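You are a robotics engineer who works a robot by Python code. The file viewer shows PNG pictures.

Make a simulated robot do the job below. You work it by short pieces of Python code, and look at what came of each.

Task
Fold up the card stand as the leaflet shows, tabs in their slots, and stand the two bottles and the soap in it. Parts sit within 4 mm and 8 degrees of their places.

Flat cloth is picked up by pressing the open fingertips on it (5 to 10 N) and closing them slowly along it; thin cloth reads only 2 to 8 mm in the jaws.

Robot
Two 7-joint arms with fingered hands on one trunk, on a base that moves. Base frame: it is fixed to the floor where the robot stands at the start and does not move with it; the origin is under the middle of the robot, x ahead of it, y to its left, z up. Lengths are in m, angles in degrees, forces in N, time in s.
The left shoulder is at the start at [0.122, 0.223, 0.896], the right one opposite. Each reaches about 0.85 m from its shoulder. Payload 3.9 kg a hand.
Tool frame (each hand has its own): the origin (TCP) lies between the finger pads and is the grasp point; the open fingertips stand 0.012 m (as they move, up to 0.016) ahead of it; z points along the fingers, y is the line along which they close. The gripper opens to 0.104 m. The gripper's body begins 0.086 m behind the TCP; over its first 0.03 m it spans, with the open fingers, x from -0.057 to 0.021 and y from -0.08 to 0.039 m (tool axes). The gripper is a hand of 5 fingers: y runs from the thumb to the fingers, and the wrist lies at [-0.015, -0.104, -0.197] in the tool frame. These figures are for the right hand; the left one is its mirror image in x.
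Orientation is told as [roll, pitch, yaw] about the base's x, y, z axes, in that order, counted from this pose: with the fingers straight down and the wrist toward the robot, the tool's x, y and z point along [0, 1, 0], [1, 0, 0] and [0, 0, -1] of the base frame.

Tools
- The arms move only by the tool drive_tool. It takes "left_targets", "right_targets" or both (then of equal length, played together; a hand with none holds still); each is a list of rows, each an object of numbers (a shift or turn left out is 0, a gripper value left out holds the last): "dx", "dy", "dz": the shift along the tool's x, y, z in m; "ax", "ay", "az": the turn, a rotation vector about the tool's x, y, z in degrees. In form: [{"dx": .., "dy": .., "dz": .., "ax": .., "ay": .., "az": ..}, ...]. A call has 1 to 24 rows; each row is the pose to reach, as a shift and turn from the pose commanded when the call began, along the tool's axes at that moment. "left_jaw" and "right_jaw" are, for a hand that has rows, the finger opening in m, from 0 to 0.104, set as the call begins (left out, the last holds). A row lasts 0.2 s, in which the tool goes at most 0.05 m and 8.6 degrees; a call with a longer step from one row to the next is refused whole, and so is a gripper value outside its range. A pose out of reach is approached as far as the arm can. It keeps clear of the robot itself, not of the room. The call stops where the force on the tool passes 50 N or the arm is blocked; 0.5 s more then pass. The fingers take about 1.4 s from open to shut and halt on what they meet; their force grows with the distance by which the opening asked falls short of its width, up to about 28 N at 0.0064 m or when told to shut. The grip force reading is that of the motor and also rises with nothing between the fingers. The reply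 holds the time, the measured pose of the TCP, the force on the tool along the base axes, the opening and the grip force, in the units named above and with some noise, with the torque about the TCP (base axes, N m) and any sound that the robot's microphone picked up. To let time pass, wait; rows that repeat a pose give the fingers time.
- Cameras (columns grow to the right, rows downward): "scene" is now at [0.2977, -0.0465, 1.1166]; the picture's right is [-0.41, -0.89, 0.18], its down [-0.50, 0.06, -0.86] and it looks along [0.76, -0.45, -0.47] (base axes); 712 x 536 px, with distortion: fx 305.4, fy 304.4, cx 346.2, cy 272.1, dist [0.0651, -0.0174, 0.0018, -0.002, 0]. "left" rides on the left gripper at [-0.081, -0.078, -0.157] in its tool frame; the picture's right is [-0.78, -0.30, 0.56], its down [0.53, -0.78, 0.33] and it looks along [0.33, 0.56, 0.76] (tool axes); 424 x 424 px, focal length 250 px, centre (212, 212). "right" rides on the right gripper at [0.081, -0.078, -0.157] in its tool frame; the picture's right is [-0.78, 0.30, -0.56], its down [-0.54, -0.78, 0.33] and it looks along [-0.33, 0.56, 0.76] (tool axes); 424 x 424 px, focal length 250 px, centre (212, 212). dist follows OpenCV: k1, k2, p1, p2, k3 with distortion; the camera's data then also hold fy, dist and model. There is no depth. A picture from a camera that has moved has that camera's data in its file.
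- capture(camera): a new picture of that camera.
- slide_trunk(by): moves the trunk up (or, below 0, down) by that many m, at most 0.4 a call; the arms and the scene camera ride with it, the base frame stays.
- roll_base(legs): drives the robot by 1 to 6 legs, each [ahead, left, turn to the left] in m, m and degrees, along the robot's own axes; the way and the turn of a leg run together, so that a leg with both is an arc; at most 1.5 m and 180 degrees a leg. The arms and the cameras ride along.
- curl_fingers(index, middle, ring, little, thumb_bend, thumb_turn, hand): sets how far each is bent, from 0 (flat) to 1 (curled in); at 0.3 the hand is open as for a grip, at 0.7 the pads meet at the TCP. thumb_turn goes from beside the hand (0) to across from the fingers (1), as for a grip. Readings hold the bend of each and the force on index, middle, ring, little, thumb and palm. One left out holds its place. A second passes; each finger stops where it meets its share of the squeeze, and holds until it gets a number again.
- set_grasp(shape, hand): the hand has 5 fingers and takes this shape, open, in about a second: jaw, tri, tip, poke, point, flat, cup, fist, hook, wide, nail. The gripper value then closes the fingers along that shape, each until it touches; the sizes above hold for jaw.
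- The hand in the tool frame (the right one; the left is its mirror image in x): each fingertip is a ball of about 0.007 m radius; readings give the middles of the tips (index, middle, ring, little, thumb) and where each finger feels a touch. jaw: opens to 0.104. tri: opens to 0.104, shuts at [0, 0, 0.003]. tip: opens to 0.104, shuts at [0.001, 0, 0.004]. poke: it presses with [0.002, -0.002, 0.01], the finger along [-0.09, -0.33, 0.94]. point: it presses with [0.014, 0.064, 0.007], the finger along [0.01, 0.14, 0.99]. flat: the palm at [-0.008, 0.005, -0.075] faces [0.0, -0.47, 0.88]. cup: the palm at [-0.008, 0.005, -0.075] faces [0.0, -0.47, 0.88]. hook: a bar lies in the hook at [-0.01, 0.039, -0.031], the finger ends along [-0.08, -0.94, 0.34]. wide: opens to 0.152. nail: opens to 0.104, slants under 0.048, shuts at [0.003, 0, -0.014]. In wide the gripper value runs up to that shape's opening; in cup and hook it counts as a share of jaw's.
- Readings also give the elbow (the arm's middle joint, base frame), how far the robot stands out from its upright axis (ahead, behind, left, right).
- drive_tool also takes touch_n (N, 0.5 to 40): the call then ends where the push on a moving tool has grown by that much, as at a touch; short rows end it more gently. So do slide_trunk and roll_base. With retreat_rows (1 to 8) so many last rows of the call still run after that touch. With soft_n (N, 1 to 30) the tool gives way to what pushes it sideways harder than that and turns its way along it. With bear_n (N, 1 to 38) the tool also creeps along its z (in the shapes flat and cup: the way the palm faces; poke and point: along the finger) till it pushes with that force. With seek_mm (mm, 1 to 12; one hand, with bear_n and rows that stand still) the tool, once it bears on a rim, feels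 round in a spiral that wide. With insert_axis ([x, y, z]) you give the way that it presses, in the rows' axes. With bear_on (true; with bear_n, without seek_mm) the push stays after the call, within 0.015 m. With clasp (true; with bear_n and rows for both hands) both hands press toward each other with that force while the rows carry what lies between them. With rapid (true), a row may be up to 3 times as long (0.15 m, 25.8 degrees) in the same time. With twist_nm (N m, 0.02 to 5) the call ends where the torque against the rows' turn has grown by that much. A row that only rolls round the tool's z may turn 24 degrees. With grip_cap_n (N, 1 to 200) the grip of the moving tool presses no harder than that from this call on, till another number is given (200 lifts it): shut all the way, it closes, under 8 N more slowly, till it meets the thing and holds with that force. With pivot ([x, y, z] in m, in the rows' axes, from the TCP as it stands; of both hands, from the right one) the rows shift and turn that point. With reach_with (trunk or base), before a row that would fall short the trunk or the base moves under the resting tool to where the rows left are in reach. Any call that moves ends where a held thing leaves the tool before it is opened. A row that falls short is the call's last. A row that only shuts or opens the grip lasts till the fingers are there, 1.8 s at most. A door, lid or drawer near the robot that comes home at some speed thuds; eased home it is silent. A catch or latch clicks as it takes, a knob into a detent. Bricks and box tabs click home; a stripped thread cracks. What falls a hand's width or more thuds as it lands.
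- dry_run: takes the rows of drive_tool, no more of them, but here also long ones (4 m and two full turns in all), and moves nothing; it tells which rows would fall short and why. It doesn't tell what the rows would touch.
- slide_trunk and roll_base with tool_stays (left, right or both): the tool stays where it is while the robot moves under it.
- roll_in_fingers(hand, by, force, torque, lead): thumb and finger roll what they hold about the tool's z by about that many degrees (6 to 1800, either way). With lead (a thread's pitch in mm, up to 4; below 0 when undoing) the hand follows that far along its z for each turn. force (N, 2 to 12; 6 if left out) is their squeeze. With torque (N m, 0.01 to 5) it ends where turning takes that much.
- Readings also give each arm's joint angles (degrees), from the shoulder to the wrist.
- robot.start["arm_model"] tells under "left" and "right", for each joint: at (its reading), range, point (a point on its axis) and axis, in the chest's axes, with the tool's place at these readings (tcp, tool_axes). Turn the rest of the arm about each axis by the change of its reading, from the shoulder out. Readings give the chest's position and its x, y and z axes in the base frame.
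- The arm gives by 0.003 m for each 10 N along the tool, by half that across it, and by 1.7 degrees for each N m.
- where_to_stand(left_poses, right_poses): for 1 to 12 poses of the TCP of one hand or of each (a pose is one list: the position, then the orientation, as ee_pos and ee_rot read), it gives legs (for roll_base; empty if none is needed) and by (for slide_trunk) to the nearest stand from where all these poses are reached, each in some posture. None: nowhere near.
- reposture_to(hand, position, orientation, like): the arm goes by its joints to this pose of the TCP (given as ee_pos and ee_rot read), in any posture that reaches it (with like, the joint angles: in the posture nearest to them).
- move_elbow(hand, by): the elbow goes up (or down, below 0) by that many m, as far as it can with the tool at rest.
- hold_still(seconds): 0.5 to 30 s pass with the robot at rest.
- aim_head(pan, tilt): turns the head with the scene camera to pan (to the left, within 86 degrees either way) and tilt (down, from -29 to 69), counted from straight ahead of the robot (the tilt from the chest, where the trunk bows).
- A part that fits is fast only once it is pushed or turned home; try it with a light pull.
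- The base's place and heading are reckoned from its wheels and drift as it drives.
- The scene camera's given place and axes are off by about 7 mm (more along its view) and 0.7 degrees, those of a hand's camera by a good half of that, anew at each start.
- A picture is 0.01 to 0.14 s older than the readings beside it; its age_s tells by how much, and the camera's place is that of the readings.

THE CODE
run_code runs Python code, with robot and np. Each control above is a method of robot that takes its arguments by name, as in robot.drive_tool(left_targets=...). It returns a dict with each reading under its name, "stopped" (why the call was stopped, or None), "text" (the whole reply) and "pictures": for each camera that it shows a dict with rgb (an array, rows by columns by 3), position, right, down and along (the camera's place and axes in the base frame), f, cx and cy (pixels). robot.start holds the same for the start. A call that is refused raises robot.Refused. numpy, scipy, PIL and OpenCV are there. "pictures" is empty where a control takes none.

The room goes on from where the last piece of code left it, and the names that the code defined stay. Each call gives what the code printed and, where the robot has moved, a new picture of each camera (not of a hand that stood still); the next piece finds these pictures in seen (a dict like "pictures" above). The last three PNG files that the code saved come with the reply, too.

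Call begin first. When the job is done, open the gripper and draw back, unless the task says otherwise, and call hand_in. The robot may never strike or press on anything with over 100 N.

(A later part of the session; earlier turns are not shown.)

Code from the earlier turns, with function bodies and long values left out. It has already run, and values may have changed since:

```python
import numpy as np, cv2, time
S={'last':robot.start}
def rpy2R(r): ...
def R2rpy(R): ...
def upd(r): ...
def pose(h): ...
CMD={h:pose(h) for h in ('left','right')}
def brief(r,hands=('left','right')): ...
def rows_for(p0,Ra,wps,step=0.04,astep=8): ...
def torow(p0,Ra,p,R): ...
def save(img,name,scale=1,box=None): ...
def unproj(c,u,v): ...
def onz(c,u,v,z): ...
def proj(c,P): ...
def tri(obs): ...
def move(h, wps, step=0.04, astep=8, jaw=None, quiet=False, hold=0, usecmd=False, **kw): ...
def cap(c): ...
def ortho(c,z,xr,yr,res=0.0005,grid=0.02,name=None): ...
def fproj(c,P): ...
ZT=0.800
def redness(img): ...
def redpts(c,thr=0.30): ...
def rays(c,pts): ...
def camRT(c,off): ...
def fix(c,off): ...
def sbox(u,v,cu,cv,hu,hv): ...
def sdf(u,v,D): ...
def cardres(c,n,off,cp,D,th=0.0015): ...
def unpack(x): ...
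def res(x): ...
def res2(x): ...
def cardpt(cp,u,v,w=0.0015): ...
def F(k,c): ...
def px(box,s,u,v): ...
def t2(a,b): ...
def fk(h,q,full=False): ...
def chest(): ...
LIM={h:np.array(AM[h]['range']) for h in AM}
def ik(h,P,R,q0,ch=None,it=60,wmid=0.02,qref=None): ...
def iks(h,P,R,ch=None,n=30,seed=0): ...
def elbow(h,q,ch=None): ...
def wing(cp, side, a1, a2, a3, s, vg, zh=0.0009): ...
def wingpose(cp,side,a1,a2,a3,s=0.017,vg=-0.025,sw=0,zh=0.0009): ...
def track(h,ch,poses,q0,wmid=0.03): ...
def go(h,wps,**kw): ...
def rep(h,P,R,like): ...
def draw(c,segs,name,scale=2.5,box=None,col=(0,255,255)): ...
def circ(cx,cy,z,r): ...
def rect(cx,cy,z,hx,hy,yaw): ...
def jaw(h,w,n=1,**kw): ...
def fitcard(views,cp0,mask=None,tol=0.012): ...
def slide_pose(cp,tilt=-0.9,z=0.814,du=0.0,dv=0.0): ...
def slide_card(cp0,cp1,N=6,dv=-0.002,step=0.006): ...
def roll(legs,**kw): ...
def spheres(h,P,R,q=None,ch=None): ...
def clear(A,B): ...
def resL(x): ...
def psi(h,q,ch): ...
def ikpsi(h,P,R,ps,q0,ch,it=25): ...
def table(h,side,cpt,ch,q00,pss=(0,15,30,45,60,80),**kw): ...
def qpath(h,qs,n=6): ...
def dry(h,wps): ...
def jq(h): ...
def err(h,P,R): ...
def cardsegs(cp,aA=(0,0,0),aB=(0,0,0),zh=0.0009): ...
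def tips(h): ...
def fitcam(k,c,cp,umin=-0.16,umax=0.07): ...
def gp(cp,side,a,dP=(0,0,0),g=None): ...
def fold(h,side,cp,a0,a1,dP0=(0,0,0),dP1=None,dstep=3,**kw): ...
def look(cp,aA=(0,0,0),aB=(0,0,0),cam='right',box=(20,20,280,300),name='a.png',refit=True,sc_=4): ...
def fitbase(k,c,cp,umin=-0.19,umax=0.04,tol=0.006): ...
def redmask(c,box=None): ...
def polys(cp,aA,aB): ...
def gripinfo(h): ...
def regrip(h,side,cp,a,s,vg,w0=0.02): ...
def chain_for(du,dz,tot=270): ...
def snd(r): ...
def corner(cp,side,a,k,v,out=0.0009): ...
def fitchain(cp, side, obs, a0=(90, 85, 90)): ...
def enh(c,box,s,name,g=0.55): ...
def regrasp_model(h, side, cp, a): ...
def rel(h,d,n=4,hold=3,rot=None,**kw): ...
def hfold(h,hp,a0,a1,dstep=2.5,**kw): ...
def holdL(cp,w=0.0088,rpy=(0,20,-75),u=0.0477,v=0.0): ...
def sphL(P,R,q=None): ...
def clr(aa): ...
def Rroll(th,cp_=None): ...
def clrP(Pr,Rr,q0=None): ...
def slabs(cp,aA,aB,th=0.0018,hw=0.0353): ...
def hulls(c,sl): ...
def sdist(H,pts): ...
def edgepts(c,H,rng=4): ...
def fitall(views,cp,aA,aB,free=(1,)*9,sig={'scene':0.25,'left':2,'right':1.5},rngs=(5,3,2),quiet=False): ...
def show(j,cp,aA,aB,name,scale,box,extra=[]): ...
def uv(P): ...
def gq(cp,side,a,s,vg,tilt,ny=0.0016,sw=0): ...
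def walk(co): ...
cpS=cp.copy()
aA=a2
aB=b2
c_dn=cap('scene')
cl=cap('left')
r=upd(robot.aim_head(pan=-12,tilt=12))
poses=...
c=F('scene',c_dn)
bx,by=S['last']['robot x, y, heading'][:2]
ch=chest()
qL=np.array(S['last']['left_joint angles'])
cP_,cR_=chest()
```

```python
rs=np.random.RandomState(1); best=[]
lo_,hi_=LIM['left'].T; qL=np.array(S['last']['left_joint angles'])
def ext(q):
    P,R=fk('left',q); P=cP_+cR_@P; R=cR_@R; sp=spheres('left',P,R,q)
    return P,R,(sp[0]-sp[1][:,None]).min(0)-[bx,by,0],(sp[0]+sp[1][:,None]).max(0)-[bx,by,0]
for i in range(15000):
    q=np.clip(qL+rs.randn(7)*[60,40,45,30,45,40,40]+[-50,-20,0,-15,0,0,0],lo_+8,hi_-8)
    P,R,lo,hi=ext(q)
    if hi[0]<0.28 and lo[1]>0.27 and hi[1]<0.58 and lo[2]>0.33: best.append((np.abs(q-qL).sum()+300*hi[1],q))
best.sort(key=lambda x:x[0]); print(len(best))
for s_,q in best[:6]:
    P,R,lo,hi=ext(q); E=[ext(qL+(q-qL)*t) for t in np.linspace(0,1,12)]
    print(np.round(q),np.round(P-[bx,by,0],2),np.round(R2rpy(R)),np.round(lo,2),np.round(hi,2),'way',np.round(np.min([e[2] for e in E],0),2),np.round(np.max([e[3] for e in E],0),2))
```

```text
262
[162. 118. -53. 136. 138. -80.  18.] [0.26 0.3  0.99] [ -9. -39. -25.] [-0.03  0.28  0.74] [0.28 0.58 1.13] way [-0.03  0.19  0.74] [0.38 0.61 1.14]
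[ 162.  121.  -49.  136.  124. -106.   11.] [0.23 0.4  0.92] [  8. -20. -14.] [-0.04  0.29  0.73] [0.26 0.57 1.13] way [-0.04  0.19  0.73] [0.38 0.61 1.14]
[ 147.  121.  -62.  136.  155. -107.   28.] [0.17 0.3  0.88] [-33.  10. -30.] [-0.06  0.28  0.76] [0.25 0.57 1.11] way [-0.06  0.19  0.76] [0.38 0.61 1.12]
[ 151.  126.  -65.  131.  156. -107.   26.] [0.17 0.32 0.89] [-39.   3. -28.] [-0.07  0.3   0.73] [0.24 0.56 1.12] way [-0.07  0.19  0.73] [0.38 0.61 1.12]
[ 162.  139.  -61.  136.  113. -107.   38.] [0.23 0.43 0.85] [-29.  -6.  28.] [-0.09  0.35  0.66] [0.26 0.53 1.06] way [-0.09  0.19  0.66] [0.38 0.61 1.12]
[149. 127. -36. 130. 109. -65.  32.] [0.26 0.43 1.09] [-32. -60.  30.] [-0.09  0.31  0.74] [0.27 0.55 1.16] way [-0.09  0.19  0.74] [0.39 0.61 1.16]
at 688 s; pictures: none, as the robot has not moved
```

```python
qt=np.array([158,119,-52,135,126,-103,13.]); P,R,lo,hi=ext(qt); print(np.round(lo,2),np.round(hi,2))
try: rep('left',P,R,qt)
except robot.Refused as e: print('refused',e)
print(S['last']['stands out'])
r=upd(robot.set_grasp(shape='tri',hand='right')); r=jaw('right',0.085,n=5); print(r['right_fingertips'])
w=[(np.array([bx+0.50,by-0.135,0.87]),rpy2R((0,0,50))),(np.array([bx+0.48,by-0.135,0.87]),rpy2R((0,0,92)))]
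r=go('right',w,step=0.03,hold=1); jq('right'); print(S['last']['stands out'])
```

```text
[-0.04  0.29  0.74] [0.28 0.57 1.13]
t 690.2 stopped: None
  left [-0.1687, 0.2836, 0.9138] [2.2, -16.8, -16.7] F [0.1, 0.6, -0.5] w 0.0312 ff [0.1, 0.1, 0.1, 0.1, 0.0, 0.0]
  q [124.9, 140.2, -41.5, 134.5, 136.1, -79.5, -8.3] elbow [-0.5283, 0.3441, 0.8574]
[0.603, 0.459, 0.52, 0.538]
t 693.0 stopped: None
  right [0.1343, -0.2807, 0.8796] [-0.1, 0.1, 15.1] F [0.3, 0.6, -0.4] w 0.0848 ff [0.1, 0.0, 0.0, 0.0, 0.1, 0.0]
[[0.0092, 0.0498, 0.0035], [-0.0086, 0.0491, 0.0043], [-0.025, -0.0069, -0.0569], [-0.0353, -0.0077, -0.0618], [0.0007, -0.0504, 0.0031]]
t 695.6 stopped: None
  right [0.0644, -0.2337, 0.8696] [0.0, -0.4, 91.9] F [0.3, -0.1, -0.1] w 0.0848 ff [0.0, 0.0, 0.0, 0.0, 0.1, 0.0]
  q [109.6, 44.9, -49.6, 105.8, 115.4, -92.9, -23.6] elbow [-0.0503, -0.543, 0.8842] psi 62
[0.547, 0.459, 0.518, 0.523]
at 696 s; pictures: scene, right, left
```

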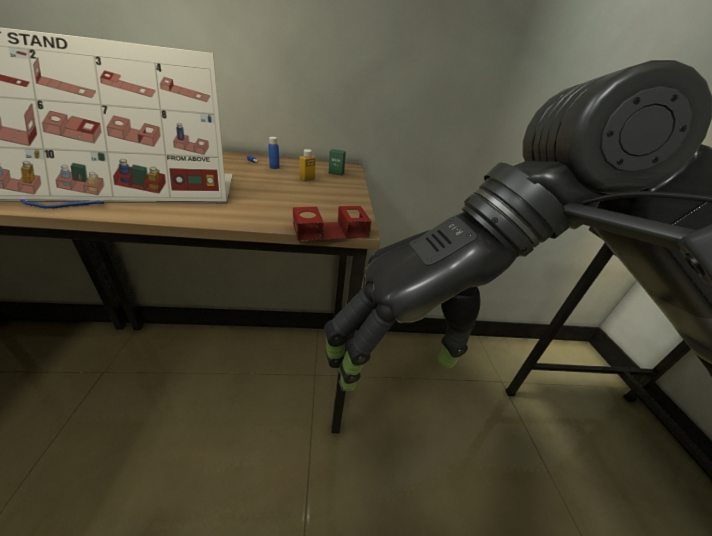

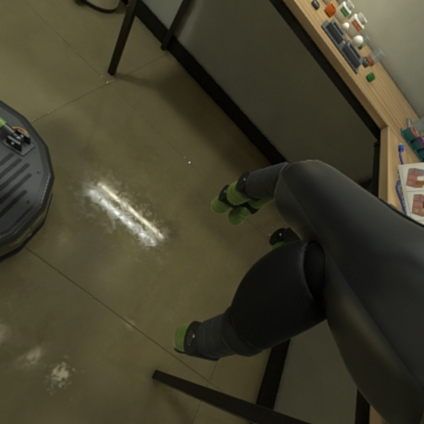

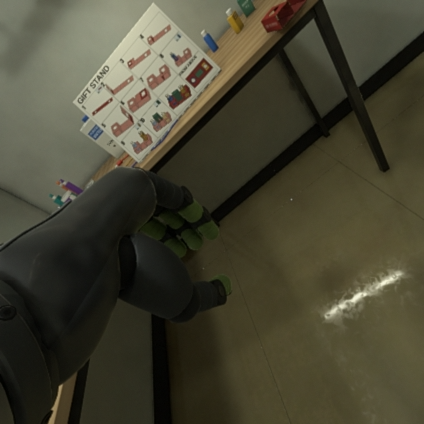

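```python
w=[(np.array([bx+0.385,by-0.185,0.875]),rpy2R((0,0,92)))]
r=go('right',w,step=0.03,hold=1); jq('right')
r=roll([[0.40,0.05,0]])
r=upd(robot.aim_head(pan=-25,tilt=25))
cs=cap('scene'); cr=cap('right')
draw(F('scene',cs),cardsegs(cpS,aA,aB)+tips('right'),'a.png',2)
draw(F('right',cr),cardsegs(cpS,aA,aB)+tips('right'),'b.png',2)
print(pose('right')[0])
```

```text
t 697.0 stopped: None
  right [-0.0311, -0.2834, 0.877] [0.0, 0.2, 91.8] F [0.5, 0.6, -0.3] w 0.0848 ff [0.0, 0.0, 0.0, 0.0, 0.0, 0.0]
  q [107.6, 60.6, -41.9, 122.7, 127.1, -92.2, -18.6] elbow [-0.1167, -0.5995, 0.8883] psi 61
t 699.8 stopped: None
[-0.0134, -0.0475, 0.1] [0.45, 0.459, 0.518, 0.58]
[ 0.3727 -0.2327  0.8758]
at 701 s; pictures: scene, right, left, a.png, b.png
```

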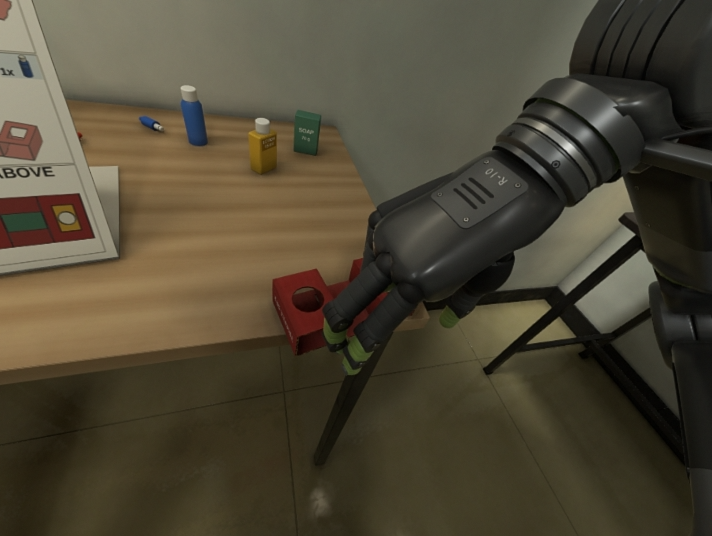

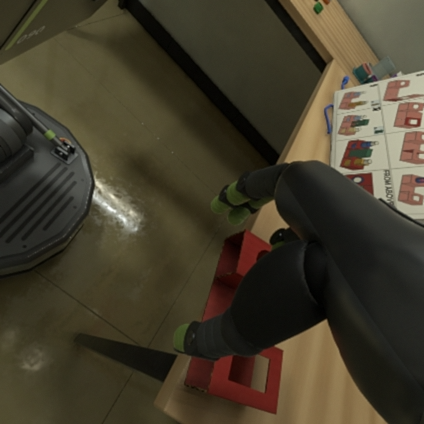

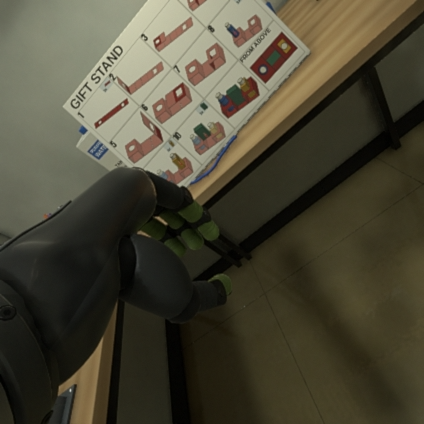

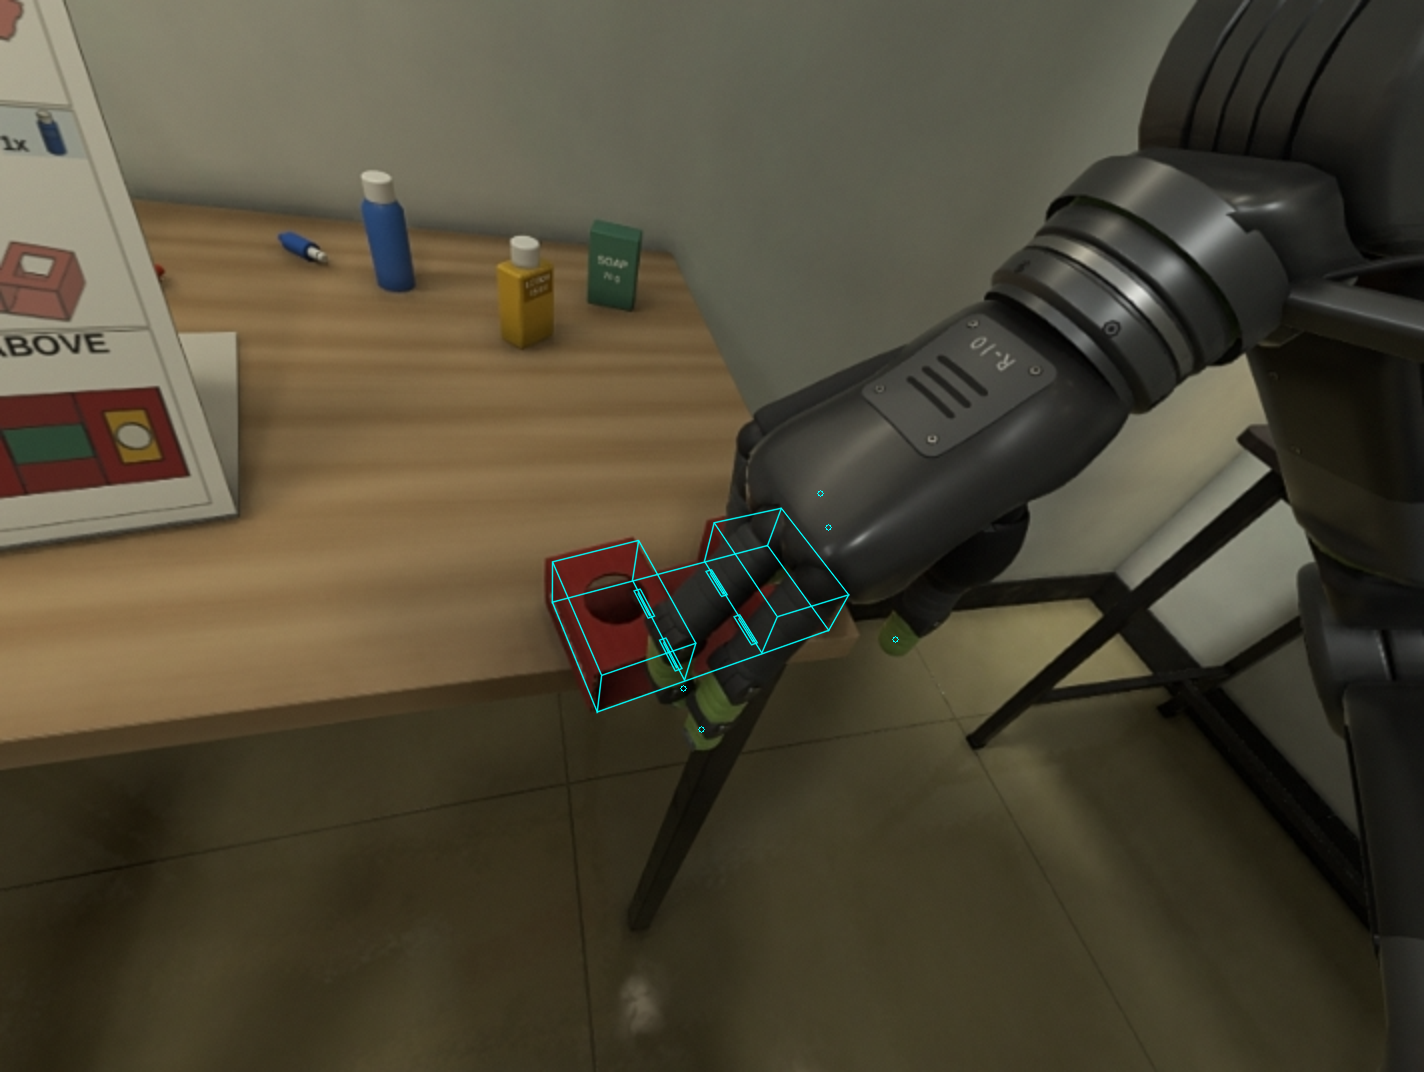

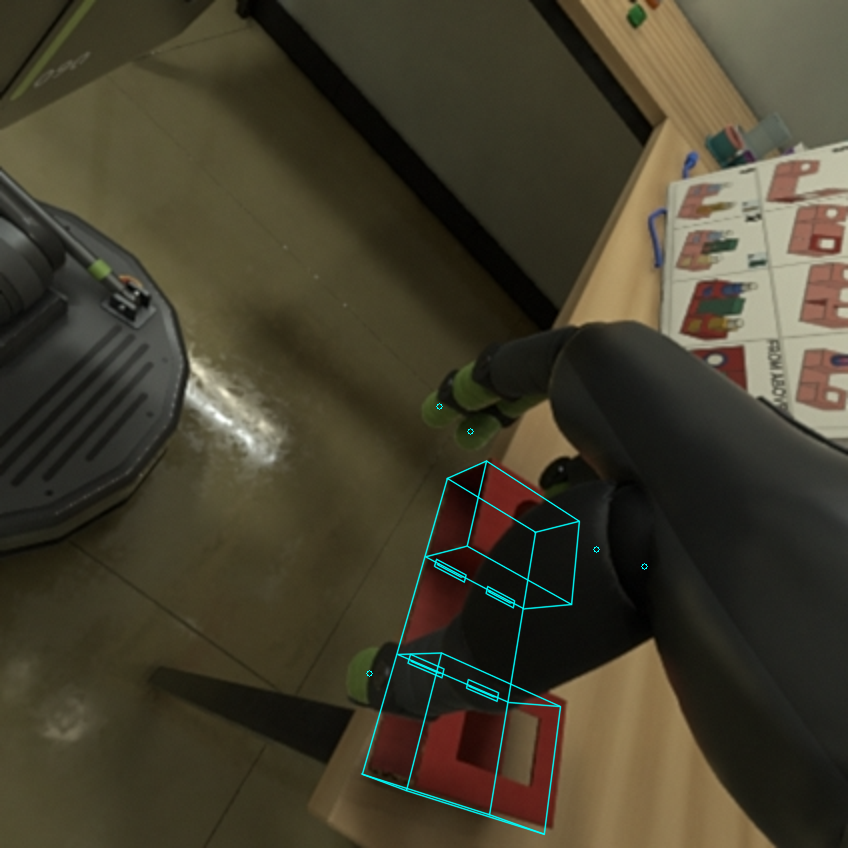

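```python
cp,_,_=fitall([('scene',cs),('right',cr)],cpS+[0.001,0.003,0],aA,aB,free=(1,1,1,0,0,0,0,0,0),rngs=(7,4,2))
def pushpose(cp_,back=0.0,z=0.832):
    return cardpt(cp_,0.0,-0.0353-0.012-back,z-ZT),rpy2R((0,0,np.degrees(cp_[2])+90+4.4))
cpm=cp+[0.04,0.002,np.radians(-3)]; cpe=np.array([0.60,-0.222,np.radians(-6)])
w=[pushpose(cp,0.022,0.87),pushpose(cp,0.015),pushpose(cp,0.0),pushpose(cpm)]
print(dry('right',w+[pushpose(cpe)]))
r=move('right',w[:2],step=0.01,hold=1,touch_n=2)
r=move('right',w[2:],step=0.003,astep=1,hold=2,touch_n=2,usecmd=True); snd(r)
cs=cap('scene'); cr=cap('right')
cp,_,_=fitall([('scene',cs),('right',cr)],cpm,aA,aB,free=(1,1,1,0,0,0,0,0,0),rngs=(8,5,2))
show(0,cp,aA,aB,'a.png',4,(220,200,460,400),tips('right')); show(1,cp,aA,aB,'b.png',3,(130,160,350,424),tips('right'))
```

```text
cp [ 0.456  -0.2306] yaw 3.65 A [89.5 89.2 90.8] B [91.  87.6 93. ] [('scene', 124, 0.09), ('right', 171, 0.1)]
   side 1 edge u 0.0239 z 0.0026 sum 269.5
   side -1 edge u 0.0243 z 0.0026 sum 271.7
every row is in reach
t 703.5 stopped: None
  right [0.3949, -0.2354, 0.8332] [0.1, 0.2, 97.9] F [0.0, -0.5, -0.6] w 0.0848 ff [0.0, 0.0, 0.1, 0.0, 0.0, 0.0]
t 707.9 stopped: None
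  right [0.4502, -0.2293, 0.8304] [-0.1, 0.0, 95.3] F [0.5, 0.1, 1.0] w 0.0848 ff [0.1, 0.0, 0.0, 0.0, 0.0, 0.0]
cp [ 0.4966 -0.2286] yaw 0.77 A [89.5 89.2 90.8] B [91.  87.6 93. ] [('scene', 78, 0.09), ('right', 134, 0.1)]
   side 1 edge u 0.0239 z 0.0026 sum 269.5
   side -1 edge u 0.0243 z 0.0026 sum 271.7
at 708 s; pictures: scene, right, a.png, b.png
```

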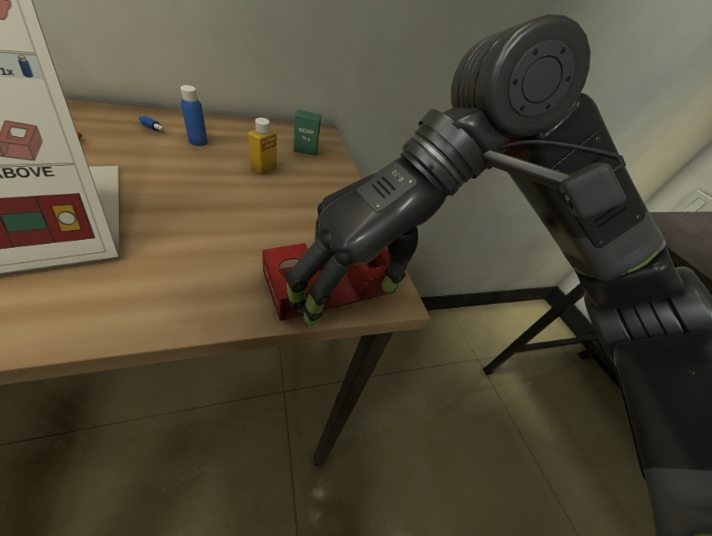

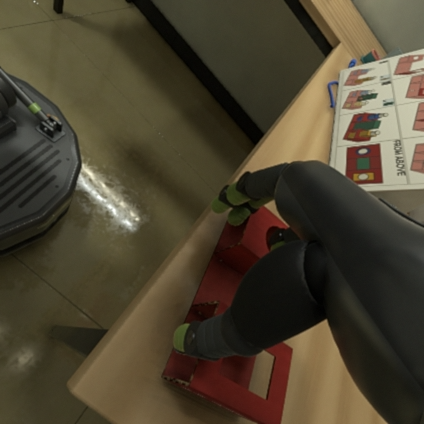

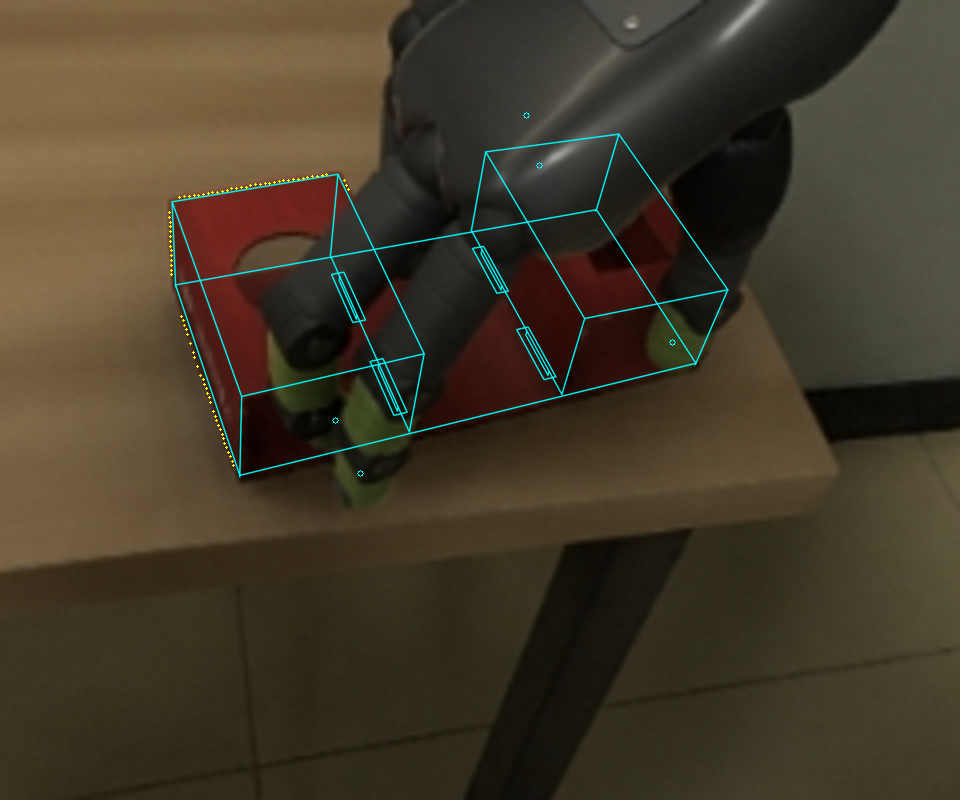

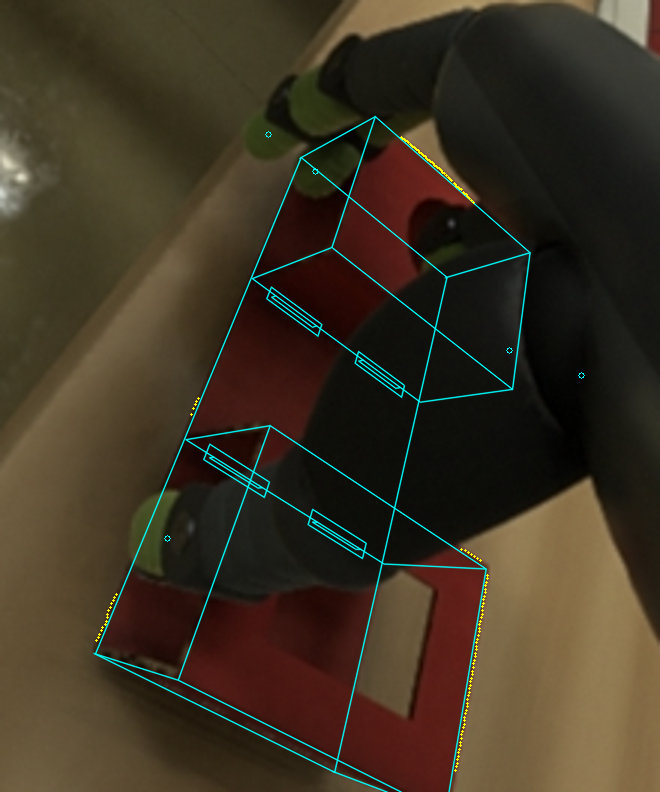

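```python
r=move('right',[pushpose(cpe)],step=0.004,astep=1,hold=2,touch_n=2,usecmd=True); snd(r)
w=[pushpose(cpe,0.015),pushpose(cpe,0.02,0.89),(np.array([0.54,-0.25,0.93]),rpy2R((0,0,30)))]
r=go('right',w,step=0.02,hold=2); jq('right')
cs=cap('scene'); cr=cap('right')
cp,a2,b2=fitall([('scene',cs),('right',cr)],cpe,aA,aB,free=(1,1,1,0,1,0,0,1,1),rngs=(8,5,2))
show(0,cp,a2,b2,'a.png',4,(150,60,420,300)); show(1,cp,a2,b2,'b.png',3,(60,0,360,260))
```

```text
t 714.3 stopped: None
  right [0.5534, -0.2172, 0.8316] [0.2, 0.1, 88.7] F [-0.5, 0.5, 0.2] w 0.0848 ff [0.0, 0.0, 0.1, 0.1, 0.1, 0.0]
t 717.3 stopped: None
  right [0.5398, -0.2503, 0.9307] [0.0, -0.2, 29.5] F [-0.1, -0.4, 0.7] w 0.0848 ff [0.1, 0.0, 0.0, 0.0, 0.0, 0.1]
  q [122.9, 50.4, -55.0, 104.5, 89.9, -95.4, 25.6] elbow [0.3305, -0.5152, 0.9355] psi 64
cp [ 0.5963 -0.224 ] yaw -5.73 A [89.5 87.5 90.8] B [91.  86.  93.2] [('scene', 274, 0.18), ('right', 286, 0.16)]
   side 1 edge u 0.0229 z 0.0040 sum 267.8
   side -1 edge u 0.0235 z 0.0040 sum 270.2
at 717 s; pictures: scene, right, a.png, b.png
```

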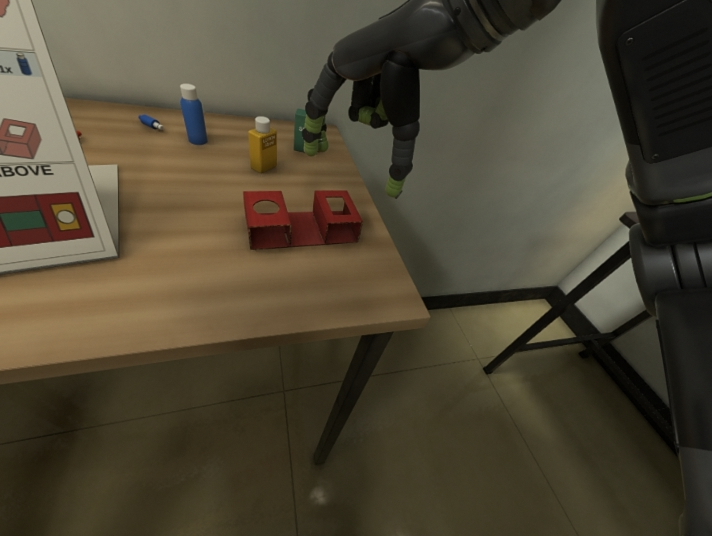

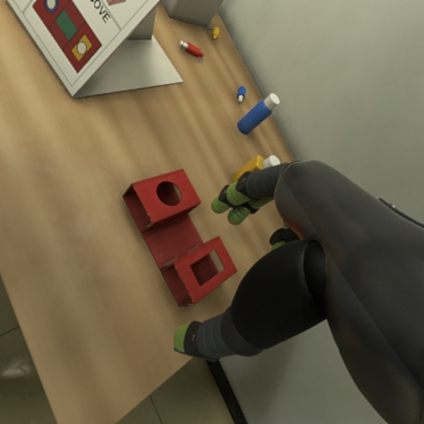

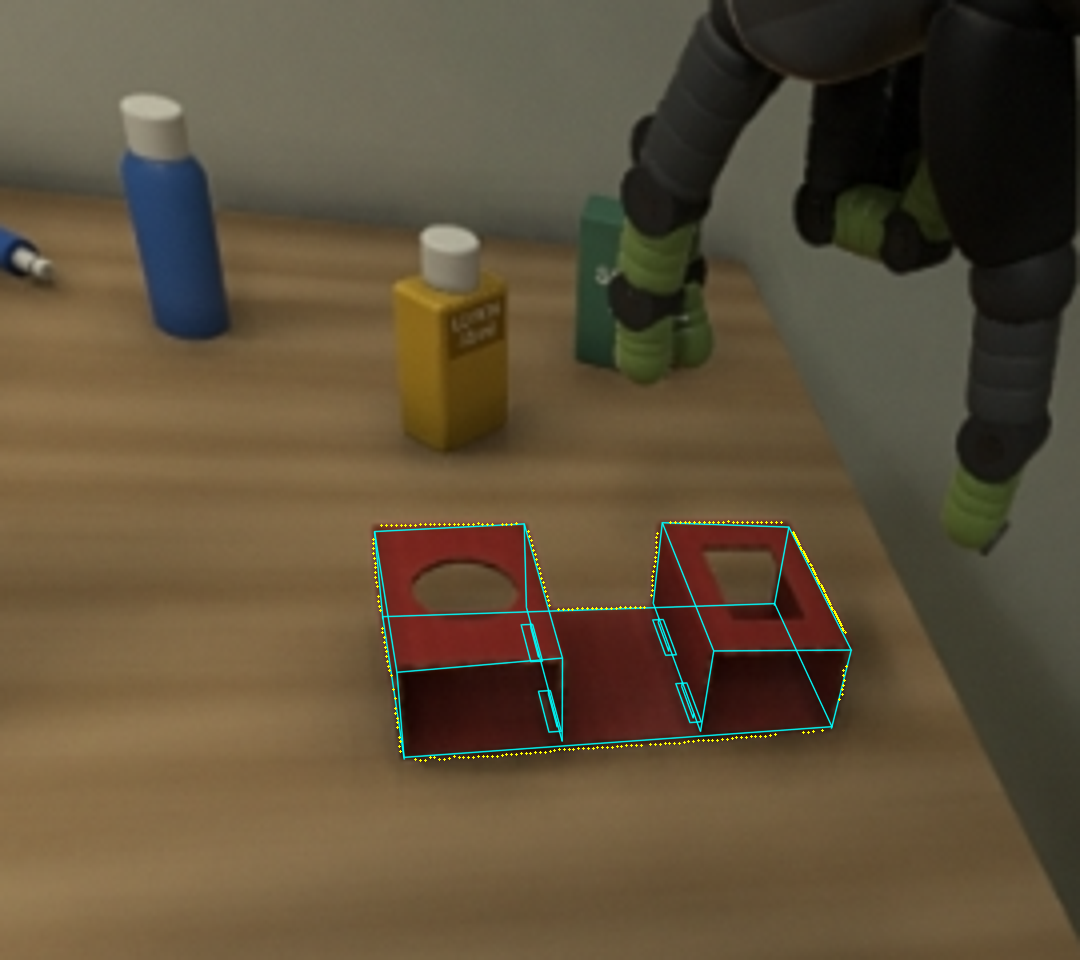

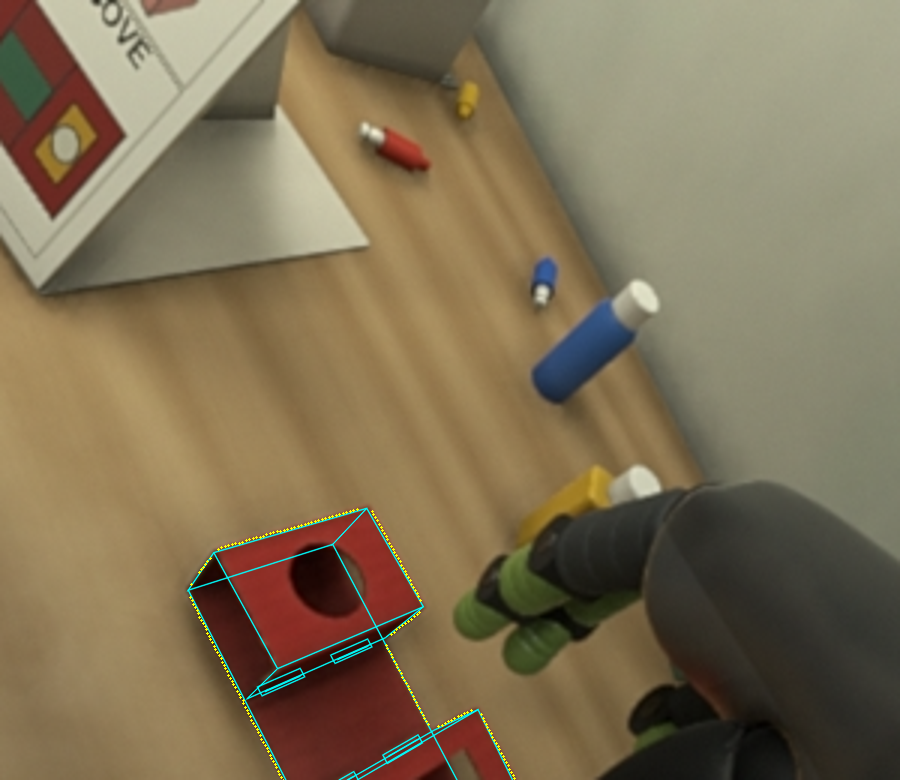

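```python
r=go('right',[(np.array([0.47,-0.26,0.95]),rpy2R((0,0,30)))],step=0.03,hold=1)
r=roll([[0.18,0.0,0]])
r=upd(robot.aim_head(pan=-32,tilt=25))
r=jaw('right',0.055,n=3)
cs=cap('scene'); cr=cap('right'); V=[('scene',cs),('right',cr)]
print(pose('right')[0],S['last']['chest position']); jq('right')
save(cs['rgb'],'a.png',2); save(cr['rgb'],'b.png',2.5)
```

```text
t 718.5 stopped: None
  right [0.4699, -0.2609, 0.949] [0.0, -0.2, 30.0] F [0.1, -0.1, -0.4] w 0.0848 ff [0.0, 0.1, 0.0, 0.0, 0.0, 0.1]
t 720.4 stopped: None
[0.167, -0.0528, 0.0] [0.554, 0.458, 0.518, 0.565]
t 722.8 stopped: None
  right [0.6519, -0.2625, 0.949] [0.0, -0.2, 30.0] F [0.1, 0.1, 0.2] w 0.055 ff [0.1, 0.0, 0.0, 0.0, 0.0, 0.0]
[ 0.6519 -0.2625  0.949 ] [0.2583, -0.0494, 0.9101]
  q [125.1, 56.2, -50.5, 114.2, 97.8, -99.5, 31.5] elbow [0.4813, -0.5382, 0.9455] psi 62
at 723 s; pictures: scene, right, left, a.png, b.png
```

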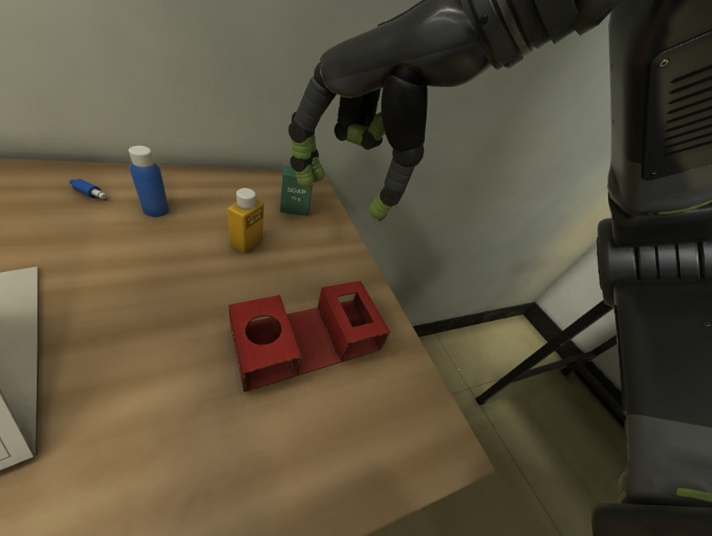

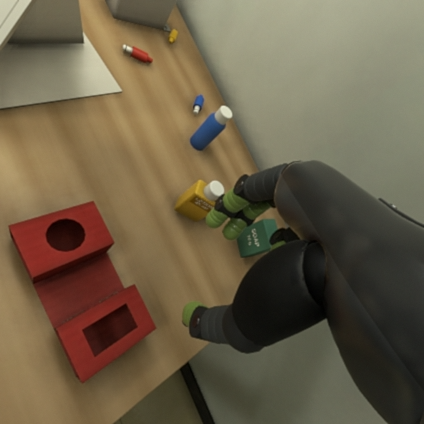

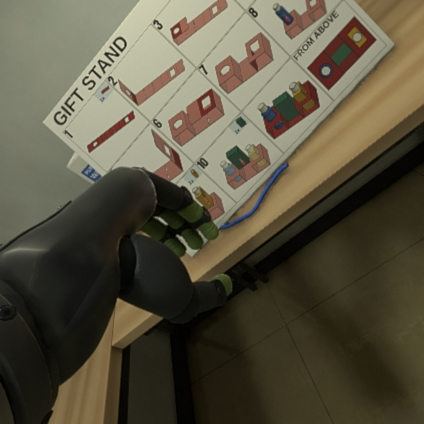

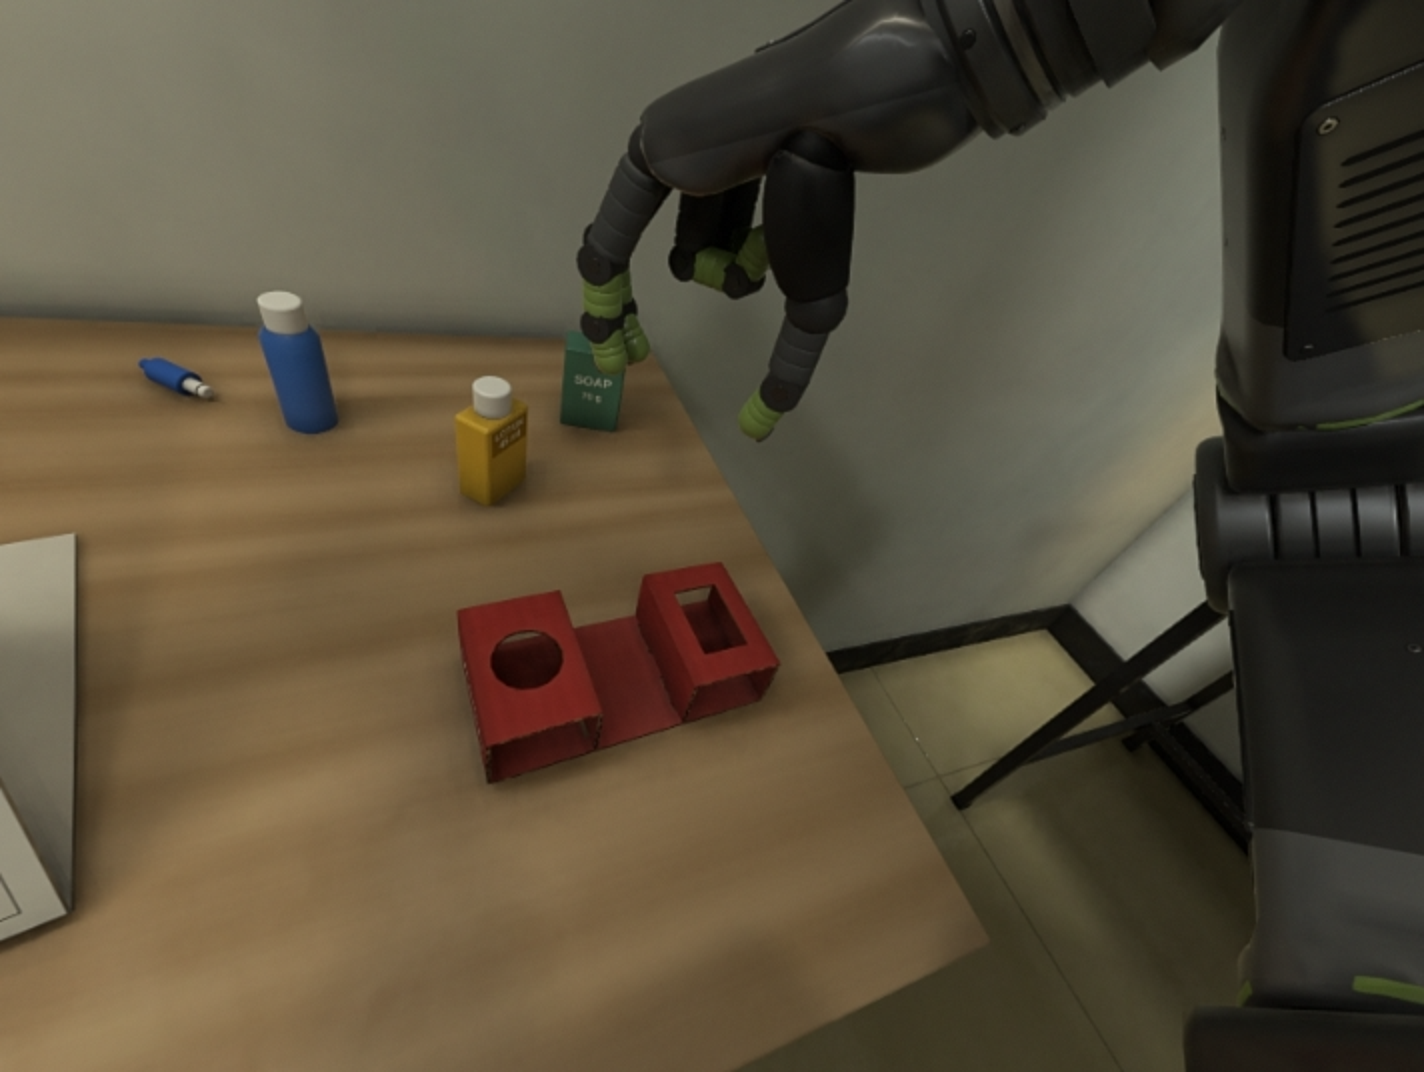

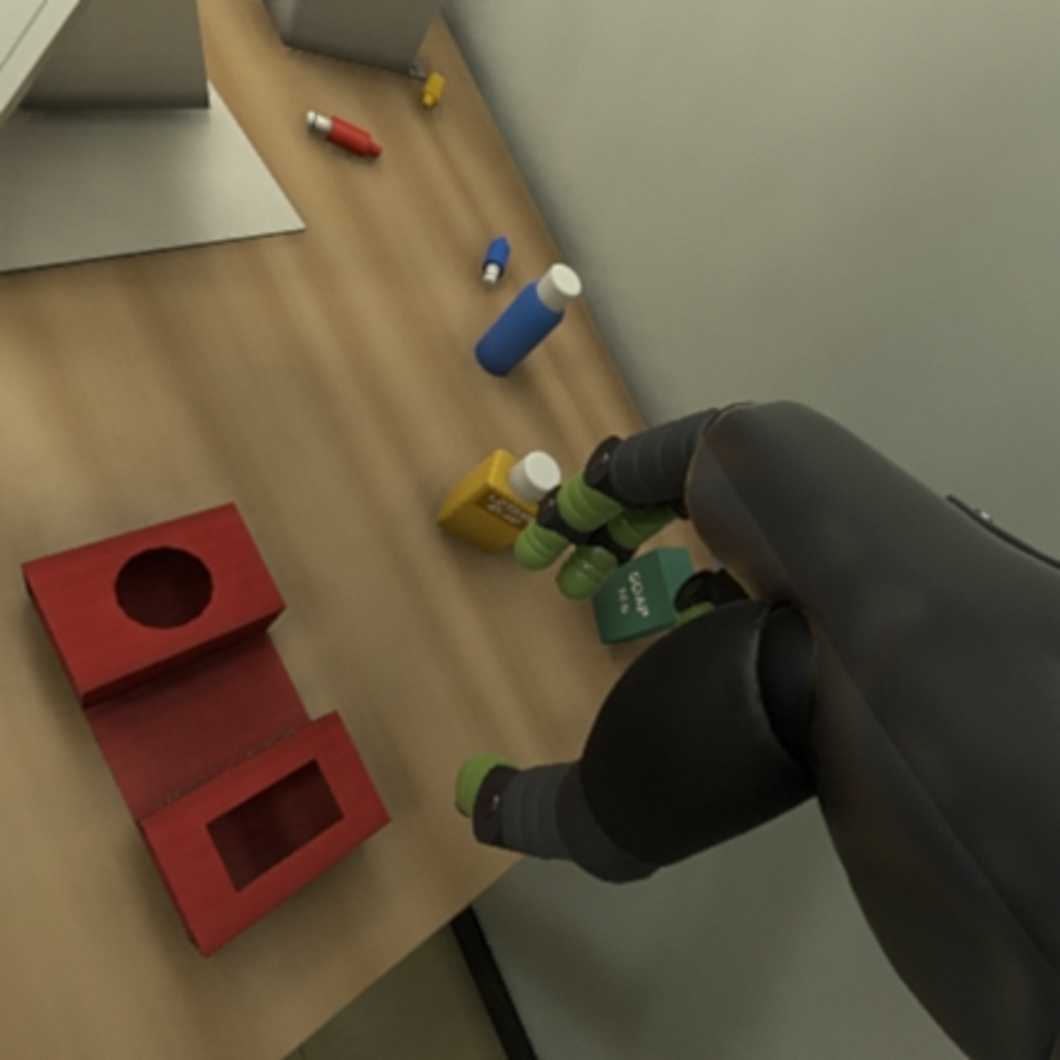

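```python
for P_,yaw in (((0.70,-0.30,0.95),0),((0.74,-0.22,0.95),40),((0.66,-0.25,0.94),70)):
    r=go('right',[(np.array(P_),rpy2R((0,0,yaw)))],step=0.03,hold=3,quiet=True)
    V.append(('right',cap('right')))
V.append(('scene',cap('scene')))
im=np.hstack([V[i][1]['rgb'] for i in (2,3,4)]); save(im,'a.png',1.4)
cp,a2,b2=fitall(V,cp+[0.002,0,0],aA,aB,free=(1,1,1,1,1,0,1,1,1),rngs=(8,5,2))
print(np.round(S['x'][9:].reshape(-1,6),2))
show(0,cp,a2,b2,'b.png',6,(215,265,405,405)); show(1,cp,a2,b2,'c.png',5,(0,190,170,390))
print(tri([(S['cams'][0],139.7,150.2),(S['cams'][1],224.9,111.3)]))
```

```text
cp [ 0.599  -0.2275] yaw -5.79 A [88.2 90.7 90.8] B [95.1 83.7 94.3] [('scene', 345, 0.11), ('right', 327, 0.09), ('right', 150, 0.06), ('right', 140, 0.05), ('right', 369, 0.06), ('scene', 340, 0.11)]
   side 1 edge u 0.0248 z 0.0024 sum 269.7
   side -1 edge u 0.0227 z 0.0024 sum 273.2
[[-0.3   1.65 10.17 -0.55 -0.28  0.01]
 [-0.62  0.28  0.45 -0.09  0.15  0.01]
 [ 0.1  -0.14  0.08 -0.28 -0.1  -0.03]
 [-0.52  0.41 -0.18 -0.09  0.02 -0.12]
 [-0.54 -0.03  0.46 -0.2  -0.16  0.05]
 [-0.25  1.66 10.32 -0.51 -0.24  0.09]]
(array([ 0.8458, -0.1233,  0.8844]), [0.0008, 0.0008])
at 728 s; pictures: scene, right, a.png, b.png, c.png
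```

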